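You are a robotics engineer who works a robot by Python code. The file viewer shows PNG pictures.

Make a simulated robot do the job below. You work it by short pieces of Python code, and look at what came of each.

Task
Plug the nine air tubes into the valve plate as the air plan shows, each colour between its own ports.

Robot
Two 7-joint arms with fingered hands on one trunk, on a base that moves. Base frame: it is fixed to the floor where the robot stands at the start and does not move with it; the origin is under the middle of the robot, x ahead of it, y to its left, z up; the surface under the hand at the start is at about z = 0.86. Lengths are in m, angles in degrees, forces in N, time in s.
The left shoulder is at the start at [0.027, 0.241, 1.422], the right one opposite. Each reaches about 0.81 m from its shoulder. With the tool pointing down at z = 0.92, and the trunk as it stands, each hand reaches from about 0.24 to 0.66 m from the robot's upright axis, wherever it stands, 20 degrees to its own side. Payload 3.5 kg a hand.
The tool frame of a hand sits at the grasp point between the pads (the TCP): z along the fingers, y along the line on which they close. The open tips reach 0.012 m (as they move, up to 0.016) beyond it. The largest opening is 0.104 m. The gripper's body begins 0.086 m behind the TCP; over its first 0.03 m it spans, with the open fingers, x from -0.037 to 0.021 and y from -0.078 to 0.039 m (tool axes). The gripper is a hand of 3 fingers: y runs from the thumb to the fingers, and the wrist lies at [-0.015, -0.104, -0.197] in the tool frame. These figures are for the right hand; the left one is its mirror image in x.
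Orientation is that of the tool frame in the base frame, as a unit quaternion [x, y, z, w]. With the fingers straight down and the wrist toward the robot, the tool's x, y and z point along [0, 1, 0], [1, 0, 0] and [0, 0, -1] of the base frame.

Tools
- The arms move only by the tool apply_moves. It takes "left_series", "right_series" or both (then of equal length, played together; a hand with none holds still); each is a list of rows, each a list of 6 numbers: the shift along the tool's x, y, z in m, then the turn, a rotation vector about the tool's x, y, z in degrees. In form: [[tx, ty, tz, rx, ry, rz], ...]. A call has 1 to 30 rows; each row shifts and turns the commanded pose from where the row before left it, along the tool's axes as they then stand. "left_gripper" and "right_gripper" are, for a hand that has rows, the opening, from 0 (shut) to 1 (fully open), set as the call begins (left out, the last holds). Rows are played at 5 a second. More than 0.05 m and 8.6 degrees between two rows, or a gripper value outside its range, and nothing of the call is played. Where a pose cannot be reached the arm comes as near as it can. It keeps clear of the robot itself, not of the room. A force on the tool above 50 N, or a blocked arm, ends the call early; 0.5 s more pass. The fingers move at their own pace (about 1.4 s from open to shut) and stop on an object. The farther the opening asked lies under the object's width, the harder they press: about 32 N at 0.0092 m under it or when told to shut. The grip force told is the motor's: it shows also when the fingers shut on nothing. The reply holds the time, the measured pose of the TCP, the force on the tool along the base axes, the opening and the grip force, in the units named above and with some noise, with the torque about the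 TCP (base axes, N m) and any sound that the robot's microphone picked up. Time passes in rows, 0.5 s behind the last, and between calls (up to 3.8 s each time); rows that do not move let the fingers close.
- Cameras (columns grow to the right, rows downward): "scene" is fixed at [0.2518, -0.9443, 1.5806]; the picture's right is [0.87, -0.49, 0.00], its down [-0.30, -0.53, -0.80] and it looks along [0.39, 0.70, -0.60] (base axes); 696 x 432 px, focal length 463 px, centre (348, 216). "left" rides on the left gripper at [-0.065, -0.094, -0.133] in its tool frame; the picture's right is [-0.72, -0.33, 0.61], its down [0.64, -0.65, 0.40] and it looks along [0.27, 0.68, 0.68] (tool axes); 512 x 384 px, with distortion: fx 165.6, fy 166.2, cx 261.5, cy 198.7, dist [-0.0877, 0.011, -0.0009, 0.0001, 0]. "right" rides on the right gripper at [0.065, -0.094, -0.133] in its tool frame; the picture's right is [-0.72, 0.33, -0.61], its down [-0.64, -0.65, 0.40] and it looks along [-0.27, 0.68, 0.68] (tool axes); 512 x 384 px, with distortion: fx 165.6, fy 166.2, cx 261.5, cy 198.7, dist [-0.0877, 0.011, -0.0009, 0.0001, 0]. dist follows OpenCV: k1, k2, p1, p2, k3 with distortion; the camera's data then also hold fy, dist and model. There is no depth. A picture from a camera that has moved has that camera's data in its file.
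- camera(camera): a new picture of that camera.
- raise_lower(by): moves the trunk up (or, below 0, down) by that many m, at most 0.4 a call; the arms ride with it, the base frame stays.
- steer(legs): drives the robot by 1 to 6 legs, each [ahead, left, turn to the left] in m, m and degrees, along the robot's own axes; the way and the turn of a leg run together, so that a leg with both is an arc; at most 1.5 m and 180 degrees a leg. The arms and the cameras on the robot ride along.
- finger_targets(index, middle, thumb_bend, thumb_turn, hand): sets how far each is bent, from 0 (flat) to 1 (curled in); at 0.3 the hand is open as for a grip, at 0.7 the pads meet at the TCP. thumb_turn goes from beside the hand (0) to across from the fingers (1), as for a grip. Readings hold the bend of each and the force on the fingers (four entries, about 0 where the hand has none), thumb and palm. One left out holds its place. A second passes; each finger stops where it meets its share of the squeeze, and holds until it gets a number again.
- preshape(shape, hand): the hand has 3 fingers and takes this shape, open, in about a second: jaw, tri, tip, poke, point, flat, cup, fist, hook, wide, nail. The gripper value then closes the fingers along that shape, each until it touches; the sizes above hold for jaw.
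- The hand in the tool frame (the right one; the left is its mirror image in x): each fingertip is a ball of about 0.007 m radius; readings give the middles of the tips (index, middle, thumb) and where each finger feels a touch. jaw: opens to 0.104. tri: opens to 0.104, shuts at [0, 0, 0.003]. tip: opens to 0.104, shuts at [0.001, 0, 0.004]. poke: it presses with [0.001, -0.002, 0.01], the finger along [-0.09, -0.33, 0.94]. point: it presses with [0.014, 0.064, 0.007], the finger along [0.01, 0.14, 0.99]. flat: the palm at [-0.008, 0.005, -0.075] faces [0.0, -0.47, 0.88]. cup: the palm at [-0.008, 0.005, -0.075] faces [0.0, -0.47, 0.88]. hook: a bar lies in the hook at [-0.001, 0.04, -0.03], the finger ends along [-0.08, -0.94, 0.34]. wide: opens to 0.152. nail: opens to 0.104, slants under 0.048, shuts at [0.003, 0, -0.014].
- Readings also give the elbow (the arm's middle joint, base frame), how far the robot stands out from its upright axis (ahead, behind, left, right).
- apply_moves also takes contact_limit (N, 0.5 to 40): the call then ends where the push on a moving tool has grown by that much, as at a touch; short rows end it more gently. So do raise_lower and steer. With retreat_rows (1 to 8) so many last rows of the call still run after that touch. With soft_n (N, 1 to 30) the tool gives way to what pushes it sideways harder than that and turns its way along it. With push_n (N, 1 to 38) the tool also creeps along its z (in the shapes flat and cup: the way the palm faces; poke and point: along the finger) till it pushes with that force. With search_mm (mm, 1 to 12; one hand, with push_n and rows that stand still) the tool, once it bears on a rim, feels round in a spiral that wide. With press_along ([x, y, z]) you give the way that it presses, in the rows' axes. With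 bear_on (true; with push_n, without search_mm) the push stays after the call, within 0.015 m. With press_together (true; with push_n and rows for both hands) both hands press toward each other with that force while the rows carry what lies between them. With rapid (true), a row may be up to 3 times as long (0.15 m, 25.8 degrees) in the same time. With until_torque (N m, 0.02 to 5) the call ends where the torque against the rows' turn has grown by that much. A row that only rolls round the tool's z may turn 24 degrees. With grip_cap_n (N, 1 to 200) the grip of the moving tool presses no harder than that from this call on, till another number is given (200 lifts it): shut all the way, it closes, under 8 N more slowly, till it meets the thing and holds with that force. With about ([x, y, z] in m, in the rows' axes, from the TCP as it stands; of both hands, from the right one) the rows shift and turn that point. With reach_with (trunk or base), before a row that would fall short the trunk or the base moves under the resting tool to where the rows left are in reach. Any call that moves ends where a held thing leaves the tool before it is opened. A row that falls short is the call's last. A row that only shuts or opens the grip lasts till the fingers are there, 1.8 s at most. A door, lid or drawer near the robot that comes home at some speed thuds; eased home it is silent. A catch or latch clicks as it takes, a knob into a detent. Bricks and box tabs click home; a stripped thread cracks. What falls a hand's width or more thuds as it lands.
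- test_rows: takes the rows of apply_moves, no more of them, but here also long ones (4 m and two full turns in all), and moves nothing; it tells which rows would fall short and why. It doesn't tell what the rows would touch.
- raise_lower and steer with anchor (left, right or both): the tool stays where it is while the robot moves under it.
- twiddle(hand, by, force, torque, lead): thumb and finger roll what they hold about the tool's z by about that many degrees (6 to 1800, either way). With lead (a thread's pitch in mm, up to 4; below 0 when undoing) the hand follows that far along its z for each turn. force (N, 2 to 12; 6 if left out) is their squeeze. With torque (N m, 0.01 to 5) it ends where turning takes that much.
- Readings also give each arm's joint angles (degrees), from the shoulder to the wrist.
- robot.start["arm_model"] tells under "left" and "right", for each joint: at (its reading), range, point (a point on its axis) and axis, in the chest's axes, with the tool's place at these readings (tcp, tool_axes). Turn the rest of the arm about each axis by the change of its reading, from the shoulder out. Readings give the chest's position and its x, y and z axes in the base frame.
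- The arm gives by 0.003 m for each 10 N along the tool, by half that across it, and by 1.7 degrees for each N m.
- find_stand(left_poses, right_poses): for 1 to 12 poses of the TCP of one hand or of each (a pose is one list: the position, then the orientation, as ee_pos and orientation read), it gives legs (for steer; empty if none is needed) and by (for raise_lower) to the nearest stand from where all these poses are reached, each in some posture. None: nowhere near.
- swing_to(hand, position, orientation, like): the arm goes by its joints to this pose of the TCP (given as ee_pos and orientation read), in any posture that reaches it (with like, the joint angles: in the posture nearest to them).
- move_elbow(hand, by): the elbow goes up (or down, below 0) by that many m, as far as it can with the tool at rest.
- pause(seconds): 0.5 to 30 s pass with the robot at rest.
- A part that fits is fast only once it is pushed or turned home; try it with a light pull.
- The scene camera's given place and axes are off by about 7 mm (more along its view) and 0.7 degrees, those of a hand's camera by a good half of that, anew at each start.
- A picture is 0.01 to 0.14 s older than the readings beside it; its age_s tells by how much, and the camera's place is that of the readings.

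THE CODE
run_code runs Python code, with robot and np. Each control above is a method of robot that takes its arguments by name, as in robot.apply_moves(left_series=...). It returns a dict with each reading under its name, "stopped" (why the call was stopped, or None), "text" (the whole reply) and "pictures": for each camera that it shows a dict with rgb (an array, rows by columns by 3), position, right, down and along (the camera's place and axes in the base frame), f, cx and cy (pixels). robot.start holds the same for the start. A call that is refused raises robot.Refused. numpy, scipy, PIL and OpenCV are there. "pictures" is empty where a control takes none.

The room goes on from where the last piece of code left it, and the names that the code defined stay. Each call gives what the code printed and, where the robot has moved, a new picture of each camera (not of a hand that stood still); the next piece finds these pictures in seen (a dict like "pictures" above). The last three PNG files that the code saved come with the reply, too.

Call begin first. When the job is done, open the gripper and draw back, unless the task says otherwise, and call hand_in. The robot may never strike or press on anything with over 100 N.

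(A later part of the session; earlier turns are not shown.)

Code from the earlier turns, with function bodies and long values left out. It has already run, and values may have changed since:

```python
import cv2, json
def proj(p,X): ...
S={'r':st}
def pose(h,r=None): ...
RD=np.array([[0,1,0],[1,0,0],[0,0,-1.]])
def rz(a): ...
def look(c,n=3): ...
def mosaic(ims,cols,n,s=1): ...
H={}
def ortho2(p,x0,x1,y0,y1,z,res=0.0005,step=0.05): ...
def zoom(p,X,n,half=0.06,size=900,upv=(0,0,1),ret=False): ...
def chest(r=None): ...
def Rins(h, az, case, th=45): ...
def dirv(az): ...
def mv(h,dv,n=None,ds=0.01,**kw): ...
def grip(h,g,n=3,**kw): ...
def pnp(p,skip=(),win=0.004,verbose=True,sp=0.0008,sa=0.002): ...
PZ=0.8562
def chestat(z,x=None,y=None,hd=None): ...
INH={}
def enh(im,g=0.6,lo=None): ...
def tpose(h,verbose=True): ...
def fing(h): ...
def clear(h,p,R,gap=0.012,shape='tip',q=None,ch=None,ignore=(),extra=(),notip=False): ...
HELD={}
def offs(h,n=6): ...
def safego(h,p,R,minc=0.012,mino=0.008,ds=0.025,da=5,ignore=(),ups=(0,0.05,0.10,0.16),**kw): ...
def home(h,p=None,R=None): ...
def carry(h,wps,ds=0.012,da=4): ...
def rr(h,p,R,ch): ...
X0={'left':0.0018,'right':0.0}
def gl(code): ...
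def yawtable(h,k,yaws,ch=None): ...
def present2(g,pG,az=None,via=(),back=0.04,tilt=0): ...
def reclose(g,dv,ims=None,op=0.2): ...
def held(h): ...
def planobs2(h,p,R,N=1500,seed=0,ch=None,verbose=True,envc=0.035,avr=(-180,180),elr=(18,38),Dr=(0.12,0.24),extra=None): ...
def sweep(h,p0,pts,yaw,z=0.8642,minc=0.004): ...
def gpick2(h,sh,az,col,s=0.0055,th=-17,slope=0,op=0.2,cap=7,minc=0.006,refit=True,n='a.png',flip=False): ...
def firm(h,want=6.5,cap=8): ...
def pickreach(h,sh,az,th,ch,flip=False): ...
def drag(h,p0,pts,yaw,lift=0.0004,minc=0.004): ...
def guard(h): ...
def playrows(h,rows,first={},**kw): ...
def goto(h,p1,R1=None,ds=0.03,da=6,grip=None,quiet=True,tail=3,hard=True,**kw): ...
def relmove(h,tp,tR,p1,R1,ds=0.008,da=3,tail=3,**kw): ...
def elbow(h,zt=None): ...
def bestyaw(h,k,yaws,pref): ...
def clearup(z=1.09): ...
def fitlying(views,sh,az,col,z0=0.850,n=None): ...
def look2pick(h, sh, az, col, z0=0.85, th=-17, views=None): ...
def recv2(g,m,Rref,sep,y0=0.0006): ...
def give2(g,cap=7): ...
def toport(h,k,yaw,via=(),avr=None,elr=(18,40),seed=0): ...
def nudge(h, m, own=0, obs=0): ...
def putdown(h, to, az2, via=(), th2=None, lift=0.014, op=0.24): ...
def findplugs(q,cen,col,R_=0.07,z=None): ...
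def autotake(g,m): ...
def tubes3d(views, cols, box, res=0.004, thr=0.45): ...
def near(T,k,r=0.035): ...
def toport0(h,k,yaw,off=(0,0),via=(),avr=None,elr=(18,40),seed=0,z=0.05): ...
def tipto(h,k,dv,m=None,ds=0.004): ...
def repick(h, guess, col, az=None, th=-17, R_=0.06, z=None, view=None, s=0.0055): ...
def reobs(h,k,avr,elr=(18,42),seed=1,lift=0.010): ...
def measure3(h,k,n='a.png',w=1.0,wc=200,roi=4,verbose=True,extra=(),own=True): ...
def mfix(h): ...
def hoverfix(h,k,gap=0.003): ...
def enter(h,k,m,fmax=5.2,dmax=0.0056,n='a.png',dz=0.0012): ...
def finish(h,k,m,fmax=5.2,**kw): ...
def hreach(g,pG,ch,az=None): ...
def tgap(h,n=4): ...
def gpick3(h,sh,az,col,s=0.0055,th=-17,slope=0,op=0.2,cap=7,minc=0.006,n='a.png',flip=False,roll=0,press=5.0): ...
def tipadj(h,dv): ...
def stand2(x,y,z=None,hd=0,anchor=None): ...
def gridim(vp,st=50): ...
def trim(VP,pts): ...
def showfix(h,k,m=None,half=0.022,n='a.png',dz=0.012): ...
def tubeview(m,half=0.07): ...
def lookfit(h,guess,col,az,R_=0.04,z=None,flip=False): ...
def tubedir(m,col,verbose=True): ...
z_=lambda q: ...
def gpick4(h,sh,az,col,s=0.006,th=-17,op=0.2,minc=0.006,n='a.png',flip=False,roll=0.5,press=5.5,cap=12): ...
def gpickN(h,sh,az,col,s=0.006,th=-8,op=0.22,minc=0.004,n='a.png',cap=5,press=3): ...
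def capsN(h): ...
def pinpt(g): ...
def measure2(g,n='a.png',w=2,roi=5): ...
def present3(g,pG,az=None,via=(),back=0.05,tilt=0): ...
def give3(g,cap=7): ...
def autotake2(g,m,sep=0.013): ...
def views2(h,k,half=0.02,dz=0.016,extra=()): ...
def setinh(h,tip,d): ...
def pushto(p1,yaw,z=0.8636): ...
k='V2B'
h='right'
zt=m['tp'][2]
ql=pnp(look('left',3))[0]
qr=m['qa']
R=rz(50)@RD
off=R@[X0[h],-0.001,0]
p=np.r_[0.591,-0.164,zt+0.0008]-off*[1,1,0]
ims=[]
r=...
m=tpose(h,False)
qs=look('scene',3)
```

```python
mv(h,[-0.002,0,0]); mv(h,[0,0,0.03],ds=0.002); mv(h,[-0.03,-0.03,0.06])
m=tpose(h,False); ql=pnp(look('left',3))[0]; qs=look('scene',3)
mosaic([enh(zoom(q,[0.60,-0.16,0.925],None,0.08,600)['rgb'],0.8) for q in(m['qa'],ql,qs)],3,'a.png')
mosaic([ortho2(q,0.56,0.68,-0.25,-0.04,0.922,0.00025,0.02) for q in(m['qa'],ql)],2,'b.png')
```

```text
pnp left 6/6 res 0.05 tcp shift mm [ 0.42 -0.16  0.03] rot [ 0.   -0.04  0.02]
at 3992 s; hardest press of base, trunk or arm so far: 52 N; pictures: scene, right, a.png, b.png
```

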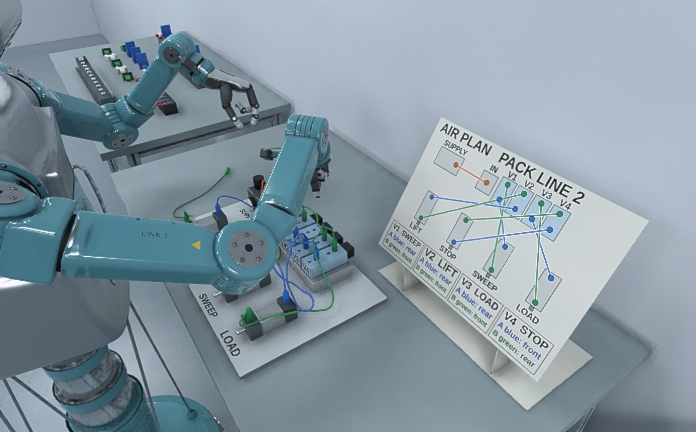

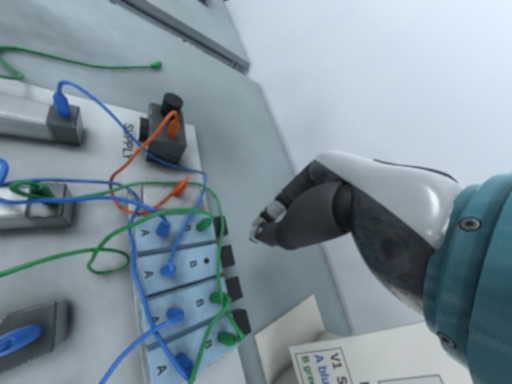

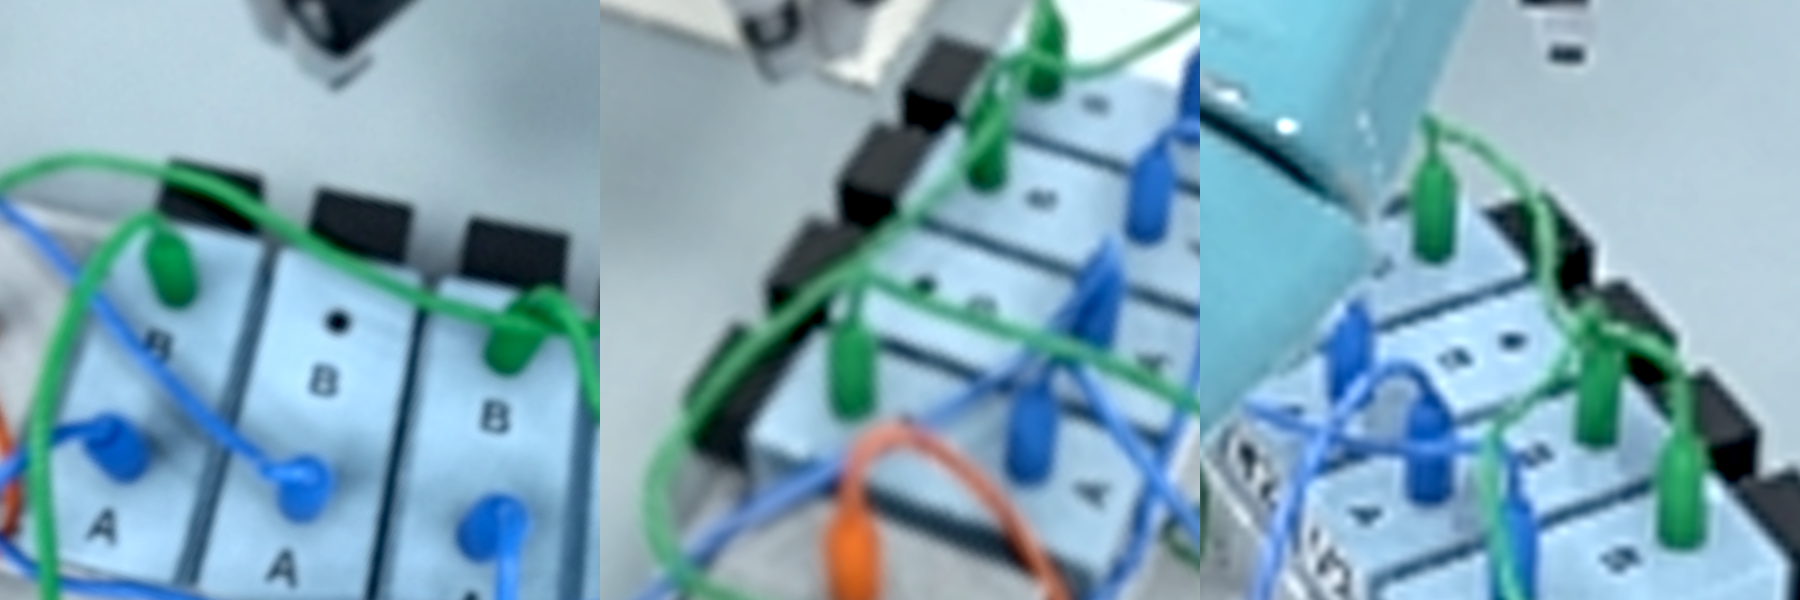

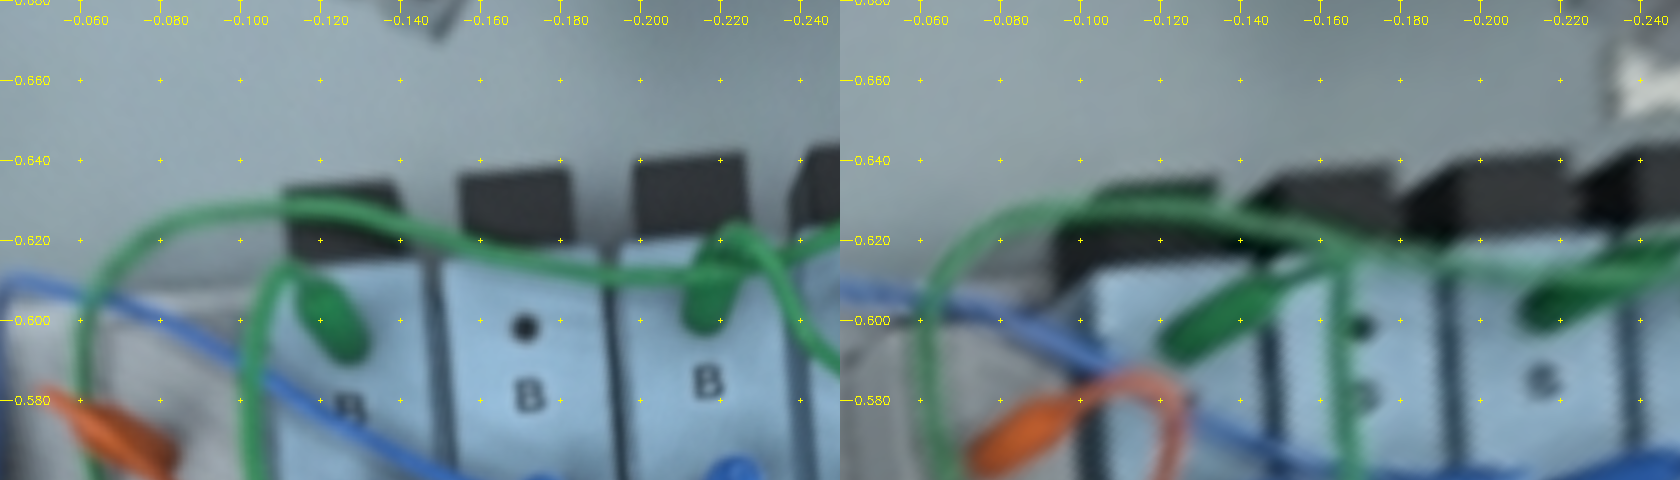

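```python
clearup(1.10)
home('right',[0.52,-0.26,1.12],Rins('right',90,2,60))
for b in((0.015,-0.02),(0.015,0.03),(0.0,0.0)):
    ch=chestat(1.26,b[0],b[1],0); print(b,pickreach('left',[0.535,0.311],59,-8,ch),hreach('left',[0.50,-0.03,1.05],ch))
stand2(0.015,0.0,1.26,0)
h='left'; s2,a2=lookfit('left',[0.535,0.311,PZ],'g',59)
```

```text
(0.015, -0.02) 64 (49, 43, 41)
(0.015, 0.03) 57 (52, 42, 40)
(0.0, 0.0) 65 (53, 46, 42)
steer None [0.0152, -0.001, -0.1]
[0.0483, 0.0006, 1.259] [0.5225, 0.203, 1.1007] [0.4914, -0.1372, 1.12]
pnp 4 [([0.536, 0.312, 0.856], 59, 366)]
[0.537  0.3128 0.8562] 59.3 0.08
at 4006 s; hardest press of base, trunk or arm so far: 52 N; pictures: scene, right, left, b.png
```

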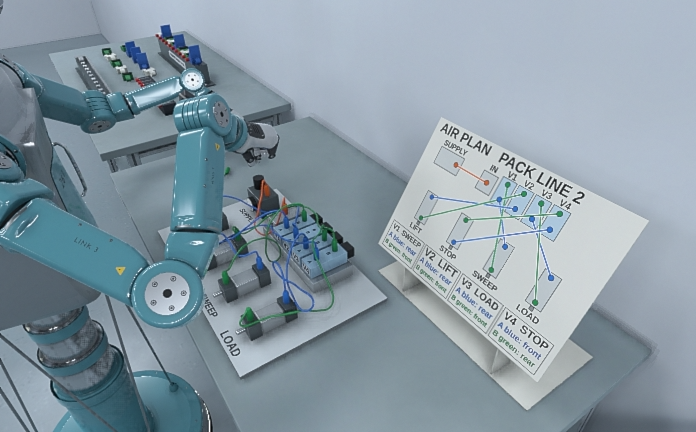

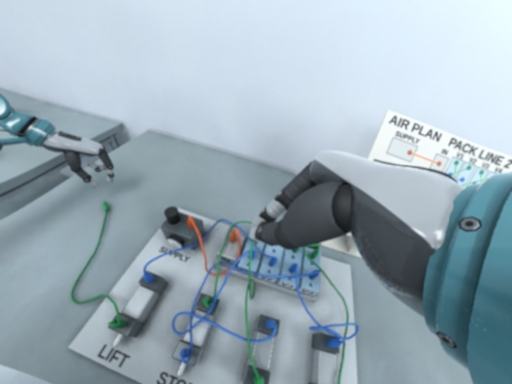

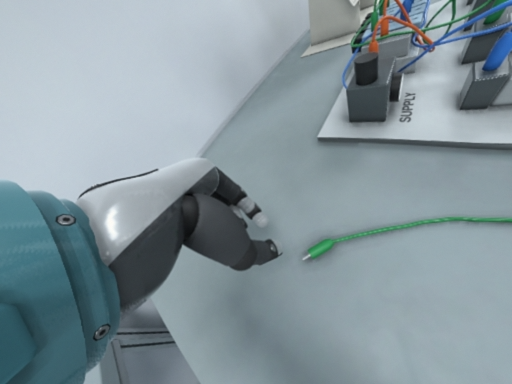

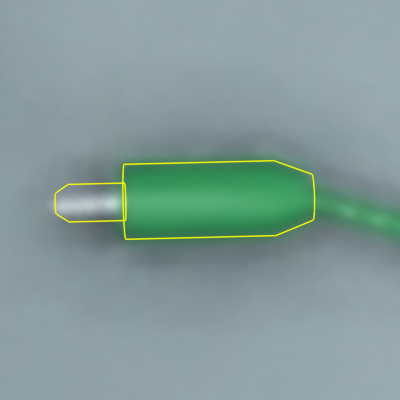

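```python
gpickN(h,s2,a2,'g',s=0.006,th=-8); HELD[h]['s']=0.0055
grip(h,0.0,3,grip_cap_n=7); offs(h)
```

```text
[[-0.0024, 0.0189, -0.0144], [0.0087, -0.0037, -0.0465], [-0.0021, -0.0191, -0.0149]]
touch True [ 1.1  1.  -0.5] [0.4, 0.0, 0.0, 0.1, 3.7, 0.0] [-1.3, 0.3, 4.1] [[-0.0028, 0.019, -0.0069], None, [0.002, -0.0219, -0.0085]]
closed tips=[[-0.0033, 0.0104, -0.014], [0.0084, -0.0039, -0.0556], [-0.0021, -0.0127, -0.0169]] ff=[7.4, 0.0, 0.1, 0.0, 5.1, 0.0] g=4.6 w=0.0079 F=[0.8, 0.1, 3.5] [[-0.0026, 0.0076, -0.0121], None, [-0.0026, -0.0063, -0.0149]]
tips=[[-0.0039, 0.0093, -0.0137], [0.0085, -0.0032, -0.0555], [-0.0026, -0.0131, -0.0158]] ff=[4.2, 0.1, 0.1, 0.0, 4.3, 0.0] g=3.1 w=0.0083 F=[0.2, -0.4, -0.4] [[-0.0042, 0.005, -0.0144], None, [-0.0027, -0.0072, -0.0149]]
contact offset mm (index,thumb) [-0.2  0.8] plug offset ~0.6 gap 23.8 Tn [-14.3 -14.2] Cn [-14.1 -15. ] Ty [ 5.  -7.2] [3.1, 0.0, 0.1, 0.0, 3.1, 0.1]
contact offset mm (index,thumb) [-0.2  0.9] plug offset ~0.6 gap 23.9 Tn [-14.4 -14.1] Cn [-14.1 -15. ] Ty [ 5.1 -7.2] [3.1, 0.1, 0.1, 0.0, 3.1, 0.1]
at 4039 s; hardest press of base, trunk or arm so far: 52 N; pictures: scene, left, a.png
```

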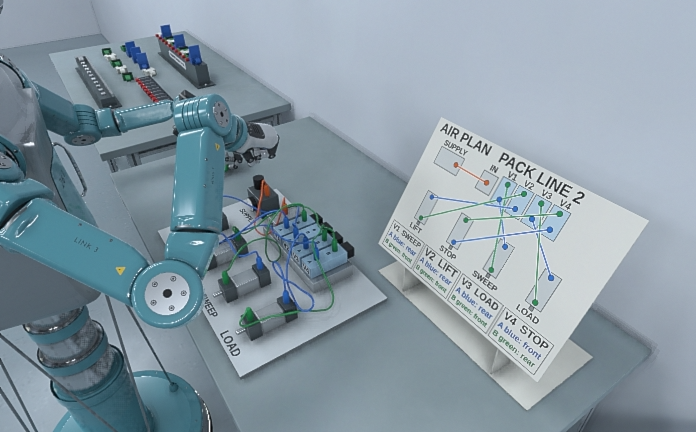

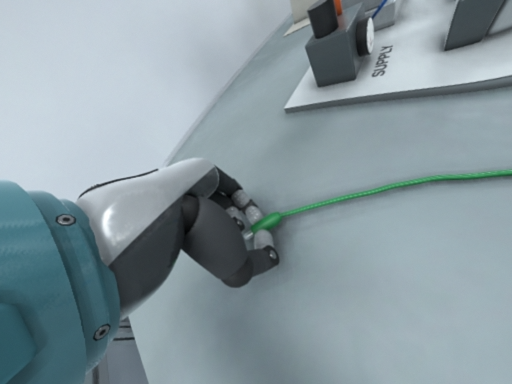

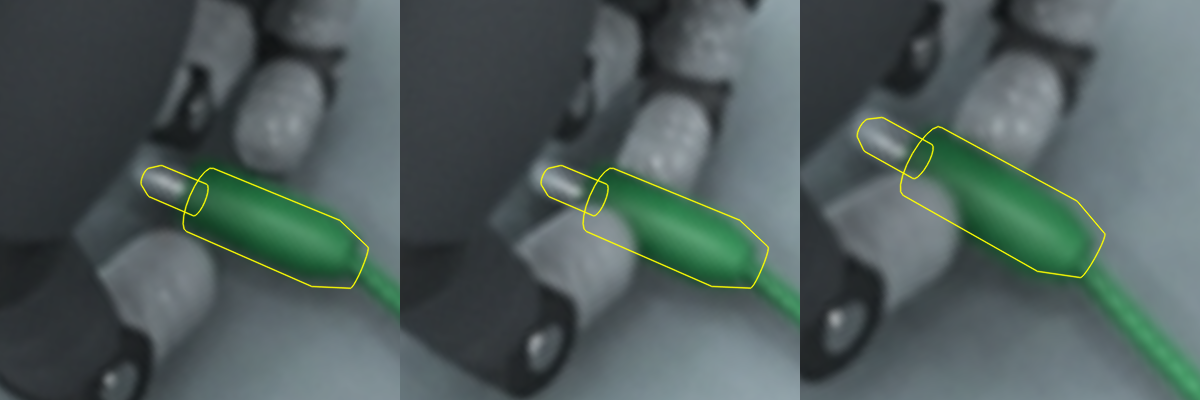

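```python
g='left'; grip(g,0.0,4,grip_cap_n=8); offs(g,3)
if S['r'][g+'_finger forces'][0]<5: grip(g,0.0,4,grip_cap_n=9.5); offs(g,3)
safego('right',[0.48,-0.22,1.13],pose('right')[1])
carry(g,[([0.53,0.29,0.93],Rins(g,-118,2,78)),([0.52,0.22,1.02],Rins(g,-110,2,55)),([0.51,0.10,1.09],Rins(g,-103,2,35))],ds=0.01,da=3.5)
offs(g,3)
m=present3(g,[0.51,-0.03,1.07],-103,via=[([0.51,0.03,1.09],Rins(g,-103,2,15))],back=0.06)
tubeview(m); tubedir(m,'g')
```

```text
contact offset mm (index,thumb) [-0.6  0.8] plug offset ~0.1 gap 24.1 Tn [-14.1 -14.8] Cn [-13.5 -15.6] Ty [ 5.6 -6.8] [3.2, 0.0, 0.0, 0.1, 3.2, 0.0]
contact offset mm (index,thumb) [-1.   0.3] plug offset ~-0.7 gap 22.9 Tn [-14.6 -14.9] Cn [-13.6 -15.2] Ty [ 4.6 -6.8] [4.0, 0.0, 0.0, 0.1, 4.0, 0.1]
carried [3.9, 0.1, 0.1, 0.1, 3.9, 0.0] [1.2, 0.2, -0.1]
contact offset mm (index,thumb) [-0.9 -0.5] plug offset ~-1.3 gap 22.9 Tn [-14.5 -15.7] Cn [-13.6 -15.2] Ty [ 4.8 -7. ] [3.9, 0.0, 0.1, 0.1, 3.9, 0.0]
elbow up left 1.003 -> 1.0528 None
carried [4.2, 0.0, 0.0, 0.0, 4.3, 0.0] [-0.1, -0.2, -0.3]
pnp 0 3 rms 0.14 giver frame [  5.8  -2.6 -15.8] [ 0.971  0.004 -0.239] s 7.6 off -0.2 | in receiver [ 0.9 -0.2 65.8] [-0.003  0.001  1.   ]
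tips=[[-0.0045, 0.0099, -0.013], [0.0091, -0.0037, -0.0548], [-0.003, -0.0133, -0.0149]] ff=[4.3, 0.0, 0.1, 0.0, 4.3, 0.0] g=4.3 w=0.0075 F=[0.6, 0.0, 0.5]
r,height,angle from thumb (+ = toward tool +x) [(12, -11, -2, 113)]
at 4076 s; hardest press of base, trunk or arm so far: 52 N; pictures: scene, right, left, a.png, b.png
```

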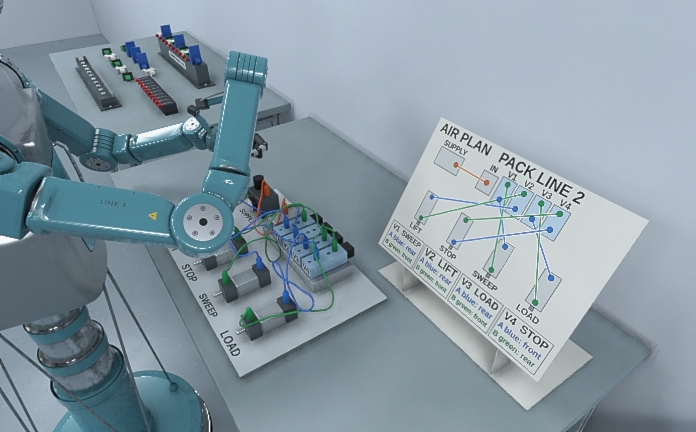

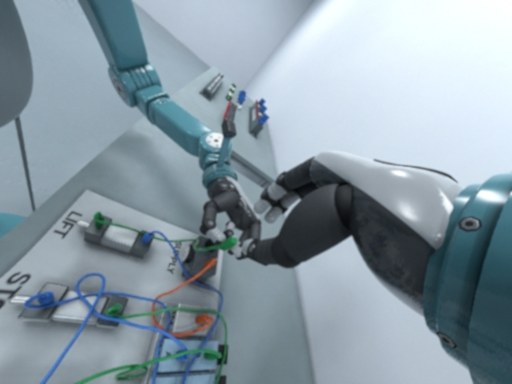

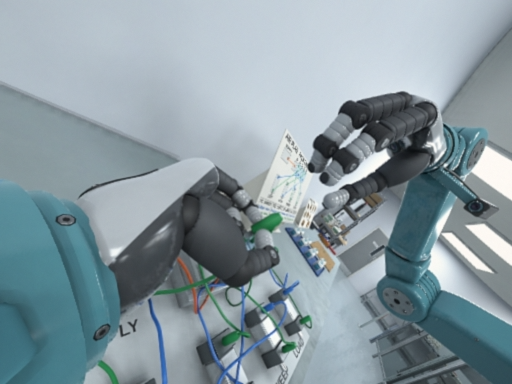

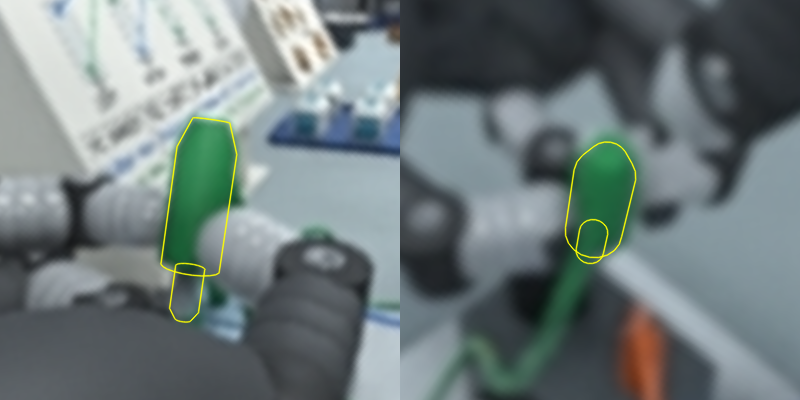

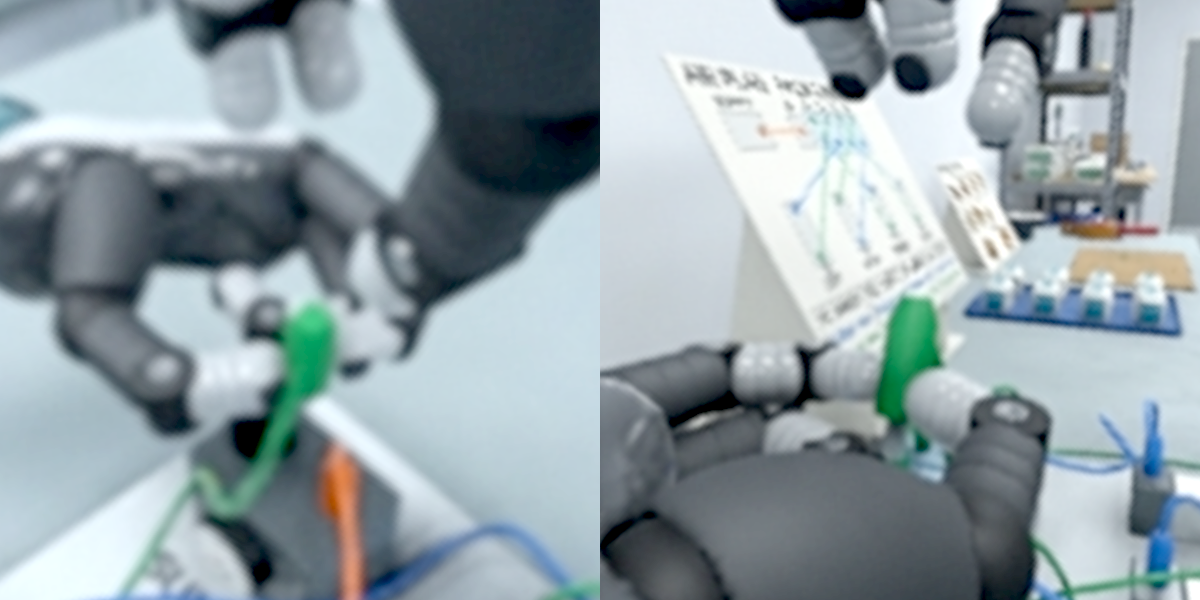

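```python
qg=pnp(look('left',4),verbose=False)[0]; qr=pnp(look('right',4),verbose=False)[0]
top=m['sh']-0.027*m['d']
VP=[zoom(q,m['sh']-0.005*m['d'],None,0.032,640) for q in(qg,qr)]
ims=[]
for vp in VP:
    im=enh(vp['rgb']).copy()
    for a,c in((212,(255,0,0)),(257,(255,255,0)),(302,(0,255,255))):
        P=np.array([top,top+0.04*m['d']+0.014*dirv(a)]); uv=proj(vp,P); cv2.line(im,tuple(int(x) for x in uv[0]),tuple(int(x) for x in uv[1]),c,1)
    ims.append(im)
mosaic(ims+[enh(v['rgb']) for v in VP],2,'a.png')
```

```text
at 4076 s; hardest press of base, trunk or arm so far: 52 N; pictures: a.png
```

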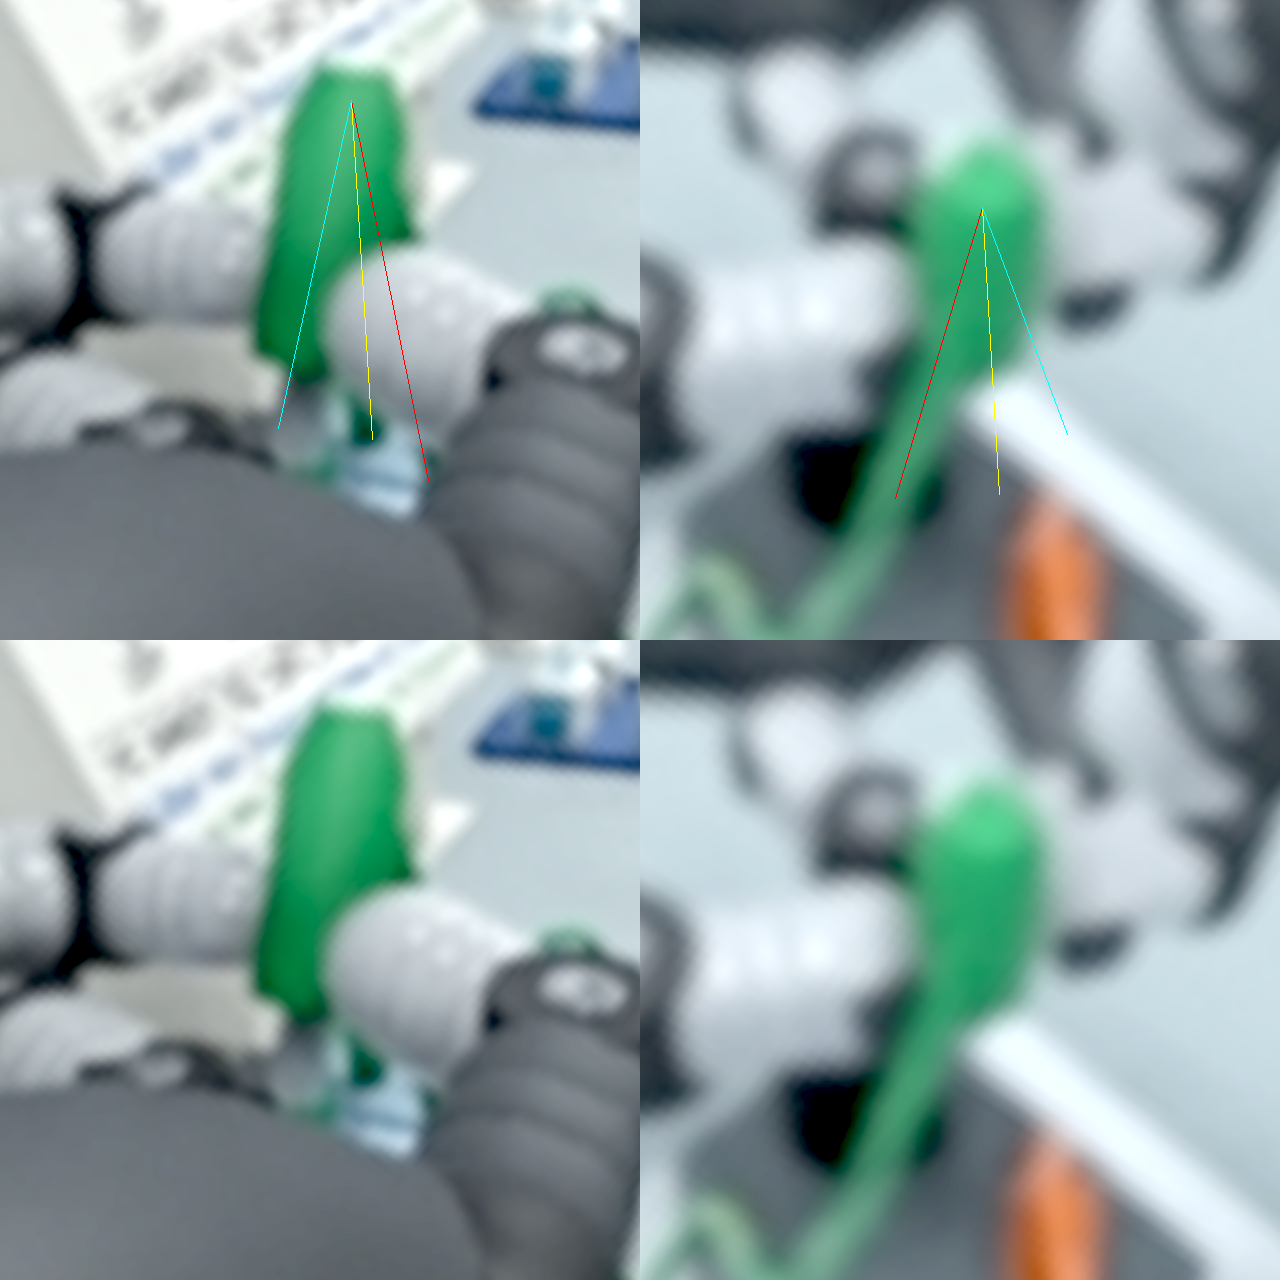

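```python
HELD[g]['s']=0.007
m['Rref']=rz(3)@m['Rref']
autotake2(g,m,sep=0.0135)
```

```text
pnp 0 4 rms 0.15 giver frame [  5.6  -2.5 -15.8] [ 0.971  0.004 -0.238] s 7.4 off -0.1 | in receiver [ 0.6  1.2 35.7] [0.031 0.007 1.   ]
at [-0.7 -1.3  0. ] ff [0.1, 0.0, 0.0, 0.0, 0.0, 0.0] [4.4, 0.0, 0.1, 0.0, 4.5, 0.1]
recv tips=[[0.0096, 0.0102, 0.004], [-0.0081, 0.0116, 0.0041], [0.0006, -0.0097, 0.0034]] ff=[2.7, 2.5, 0.0, 0.0, 4.2, 0.0] g=3.6 w=0.0039 F=[-0.5, -0.4, 0.0] [ 0.1  2.5 12.2]
giver tips=[[-0.0045, 0.0099, -0.013], [0.0091, -0.0037, -0.0548], [-0.003, -0.0133, -0.0149]] ff=[4.5, 0.0, 0.1, 0.0, 5.3, 0.0] g=3.8 w=0.0075 F=[1.3, 0.2, -0.5]
grip ok [ 0.1  2.5 12.2] 0.5
at 4087 s; hardest press of base, trunk or arm so far: 52 N; pictures: scene, right, a.png
```

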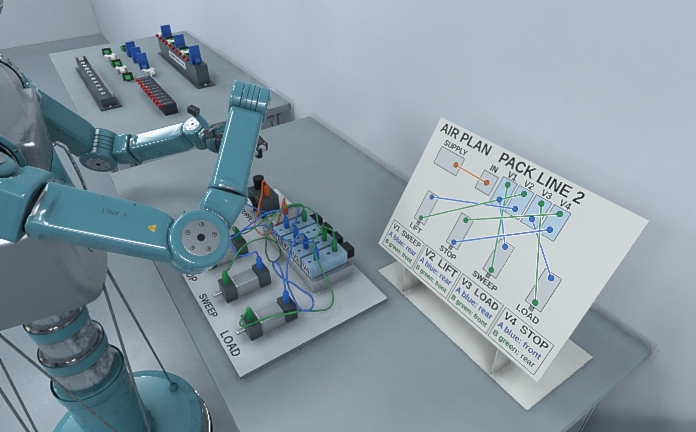

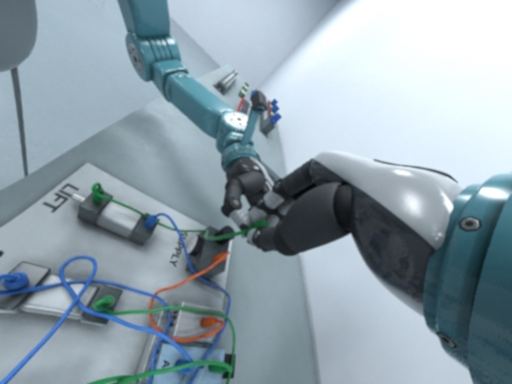

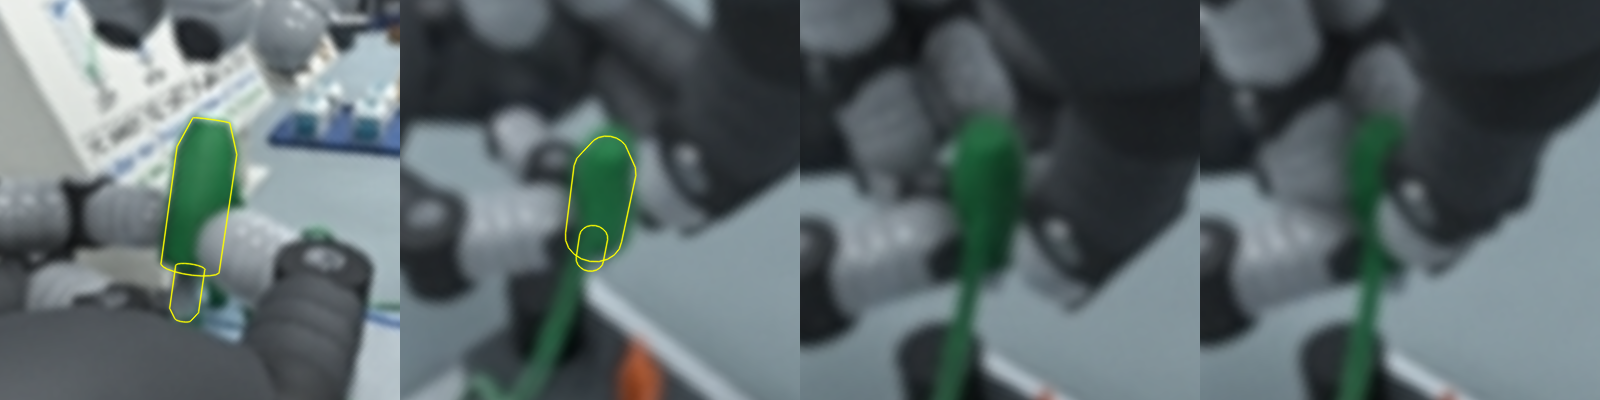

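```python
give3(g); h='right'; k='V2B'
home('left',[0.50,0.17,1.12],Rins('left',-90,2,60))
for b in((0.04,-0.06),(0.05,-0.12),(0.06,-0.16)):
    print(b,yawtable(h,k,[10,20,30,45,60,75],chestat(1.24,b[0],b[1],0)))
ch=chestat(1.24,0.055,-0.12,0)
for avr in((-150,-95),(-95,-45),(-45,0)):
    planobs3(h,H[k]+[0,0,0.045],rz(45)@RD,N=1500,avr=avr,elr=(14,42),Dr=(0.12,0.26),azo_=10,ch=ch)
```

```text
recv tips=[[0.0076, 0.0101, 0.0038], [-0.009, 0.0095, 0.0035], [0.0, -0.0082, 0.0032]] ff=[3.0, 3.8, 0.0, 0.0, 7.1, 0.0] g=7.0 w=0.0028 F=[-0.6, -0.7, 0.1] [-0.4  2.7 10.9]
(0.04, -0.06) [(10, 37, 2.4, 'V2A'), (20, 43, 5.0, 'V2A'), (30, 47, 8.4, 'valves'), (45, 51, 8.4, 'valves'), (60, 58, 7.1, 'V1B'), (75, 43, 4.4, 'V3B')]
(0.05, -0.12) [(10, 29, 2.4, 'V2A'), (20, 34, 5.0, 'V2A'), (30, 44, 8.4, 'valves'), (45, 49, 8.4, 'valves'), (60, 50, 7.1, 'V1B'), (75, 48, 4.4, 'V3B')]
(0.06, -0.16) [(10, 28, 2.4, 'V2A'), (20, 33, 5.0, 'V2A'), (30, 37, 8.4, 'valves'), (45, 39, 8.4, 'valves'), (60, 45, 7.1, 'V1B'), (75, 44, 4.4, 'V3B')]
obs score 0.717 av -106 (own 10) el 26 D 0.223 nf 4 margin 26 [ 0.7374 -0.1178  0.983 ] [ 0.62 -0.29 -0.73] 298
obs score 0.413 av -67 (own 10) el 33 D 0.180 nf 8 margin 43 [ 0.6735 -0.0671  0.9337] [ 0.32  0.16 -0.93] 126
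obs score 0.669 av -45 (own 10) el 33 D 0.241 nf 8 margin 35 [ 0.6129 -0.0545  1.008 ] [ 0.57  0.28 -0.77] 30
at 4100 s; hardest press of base, trunk or arm so far: 52 N; pictures: scene, left
```

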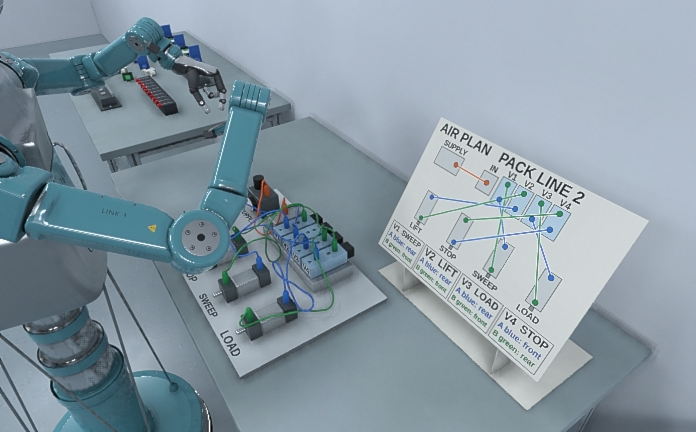

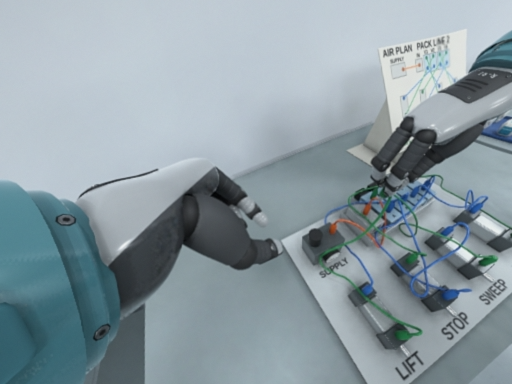

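```python
carry(h,[([0.52,-0.03,1.19],rz(70)@RD),([0.53,-0.08,1.17],rz(60)@RD)])
stand2(0.055,-0.09,1.24,0); print(fing(h))
qr=pnp(look('right',2),verbose=False)[0]; qs=look('scene',2); ql=pnp(look('left',2),verbose=False)[0]
mosaic([enh(zoom(q,[0.48,-0.08,1.0],None,0.2,650)['rgb'],0.8) for q in(qr,qs,ql)],3,'a.png')
```

```text
carried [3.3, 3.9, 0.0, 0.0, 7.3, 0.0] [0.5, -0.3, 0.3]
steer None [0.0543, -0.0891, -0.0]
trunk None
[0.0906, -0.0878, 1.2403] [0.5377, 0.0824, 1.1005] [0.5668, -0.1688, 1.1511]
tips=[[0.0076, 0.0101, 0.0038], [-0.009, 0.0095, 0.0035], [0.0, -0.0082, 0.0032]] ff=[3.3, 4.1, 0.1, 0.0, 7.3, 0.1] g=7.5 w=0.0019 F=[-0.4, -0.1, 0.1]
at 4107 s; hardest press of base, trunk or arm so far: 52 N; pictures: scene, right, left, a.png
```

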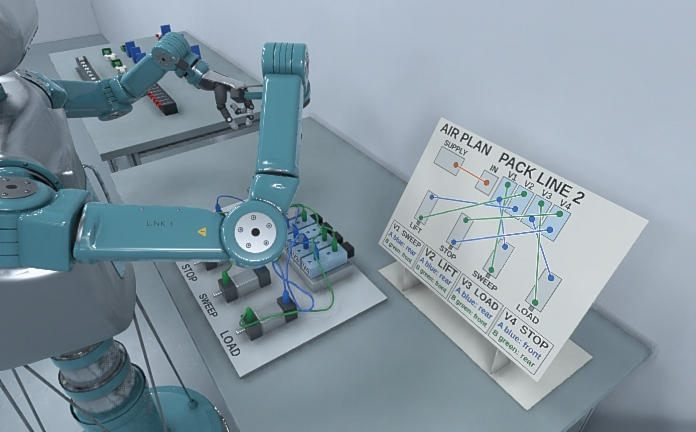

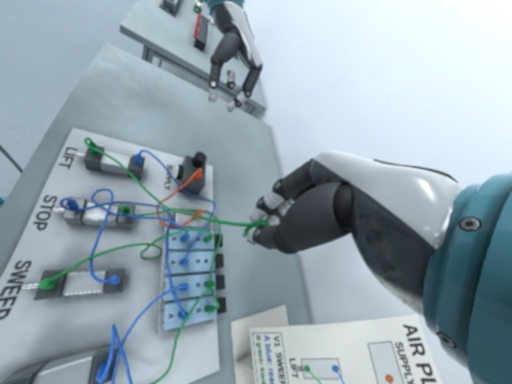

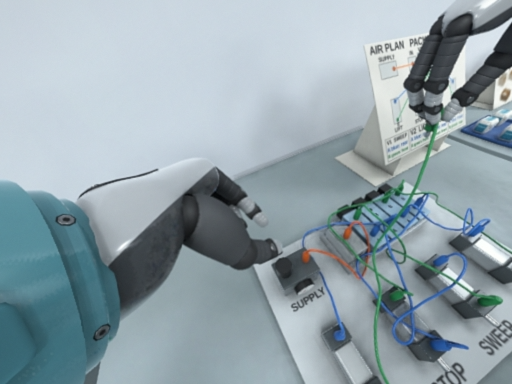

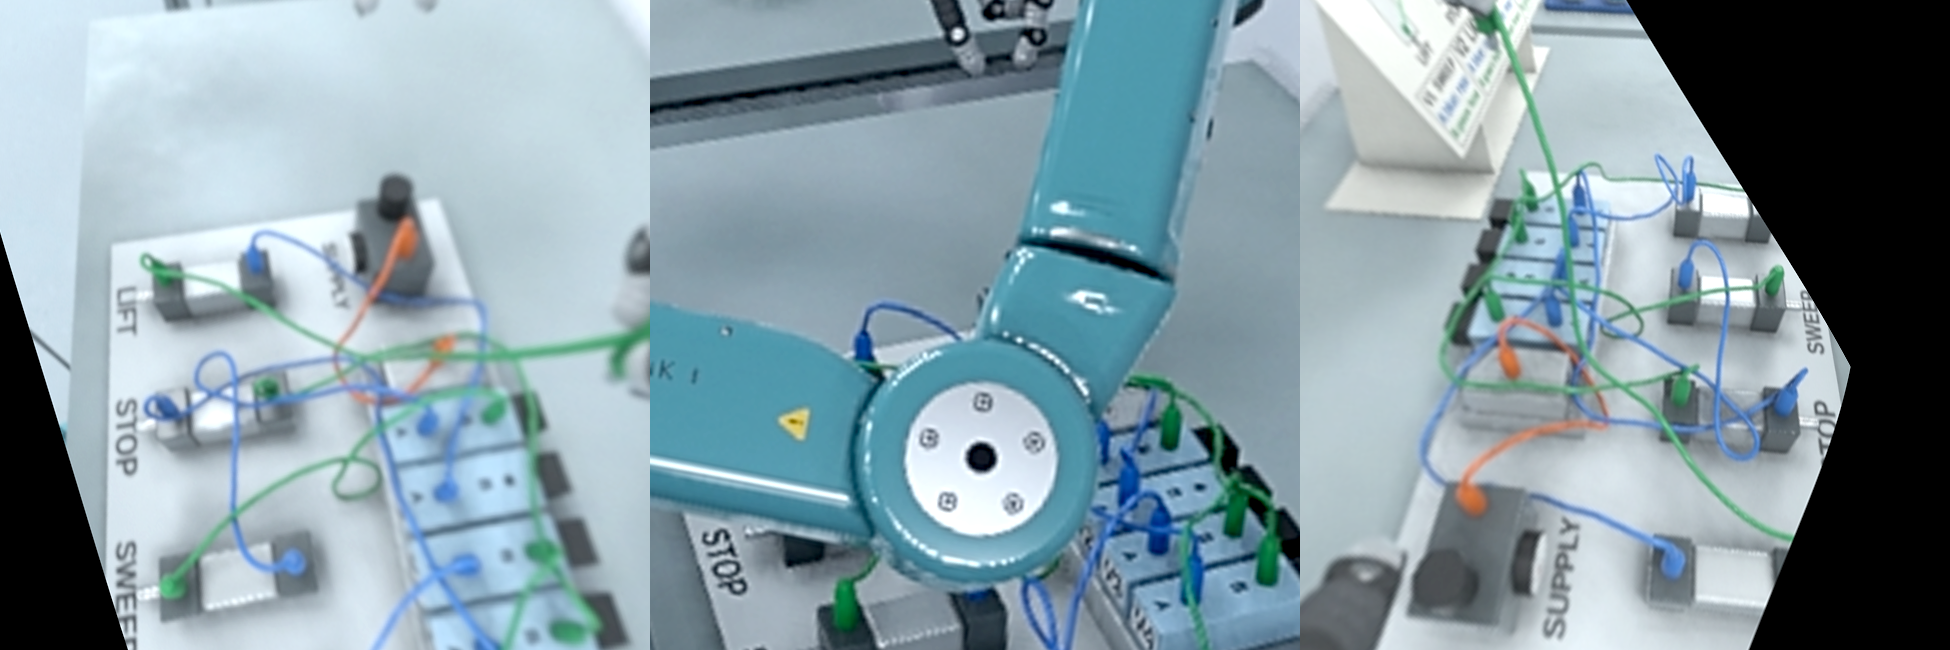

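```python
yaw=45; R=rz(yaw)@RD; p=H[k]-R@np.r_[INH[h][0][:2],0]
carry(h,[(p+[0.025,-0.025,0.16],R),(p+[0.02,-0.02,0.10],R),(p+[0.0,0.0,0.065],R)])
obs_=[planobs3(h,H[k]+[0,0,0.045],R,N=1500,avr=avr,elr=(14,42),Dr=(0.12,0.26),azo_=10) for avr in((-150,-95),(-95,-55),(-55,-10))]
qr=pnp(look('right',2),verbose=False)[0]; qs=look('scene',2); ql=pnp(look('left',2),verbose=False)[0]
mosaic([enh(zoom(q,H[k]+[0,0,0.025],None,0.09,650)['rgb'],0.8) for q in(qr,qs,ql)],3,'a.png')
```

```text
carried [3.5, 4.3, 0.0, 0.0, 7.2, 0.0] [-0.4, 0.0, -0.2]
obs score 0.717 av -106 (own 10) el 26 D 0.223 nf 4 margin 20 [ 0.7374 -0.1178  0.983 ] [ 0.62 -0.29 -0.73] 298
obs score 0.409 av -65 (own 10) el 36 D 0.136 nf 5 margin 32 [ 0.6839 -0.0801  0.9097] [ 0.21  0.18 -0.96] 124
obs score 0.471 av -54 (own 10) el 41 D 0.150 nf 6 margin 37 [ 0.6603 -0.0528  0.9258] [ 0.16  0.23 -0.96] 83
at 4112 s; hardest press of base, trunk or arm so far: 52 N; pictures: scene, right, a.png
```

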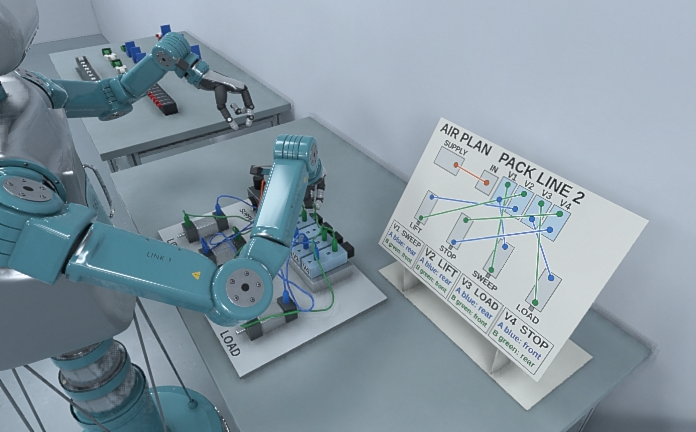

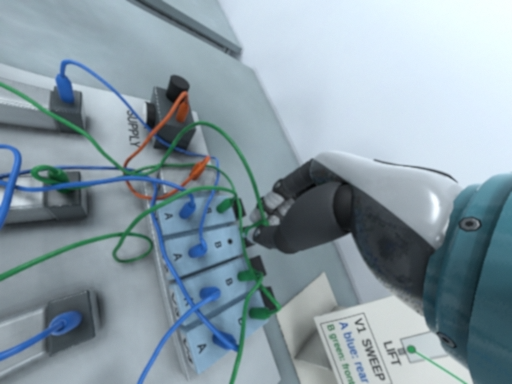

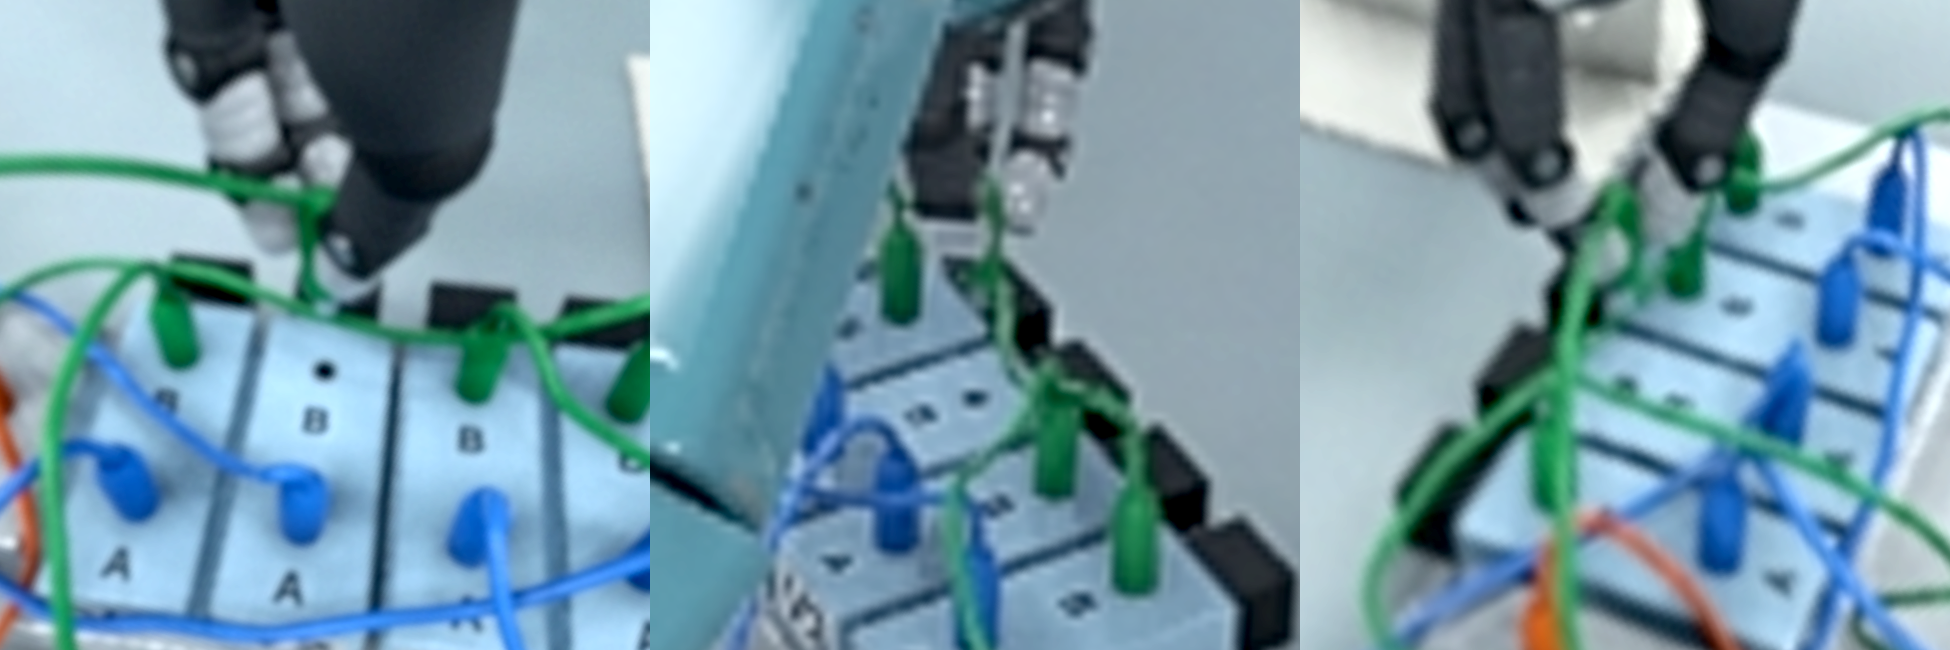

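```python
ob=obs_[0]; safego('left',ob[0],ob[1])
INH[h]=(np.array([X0[h]-0.0004,0.0022,0.0245]),np.array([0,0,1.]))
tipto(h,k,[0,0,14])
m,VP=views2(h,k,half=0.024,dz=0.022)
```

```text
pnp 9 0
at 4121 s; hardest press of base, trunk or arm so far: 52 N; pictures: scene, right, left, a.png
```

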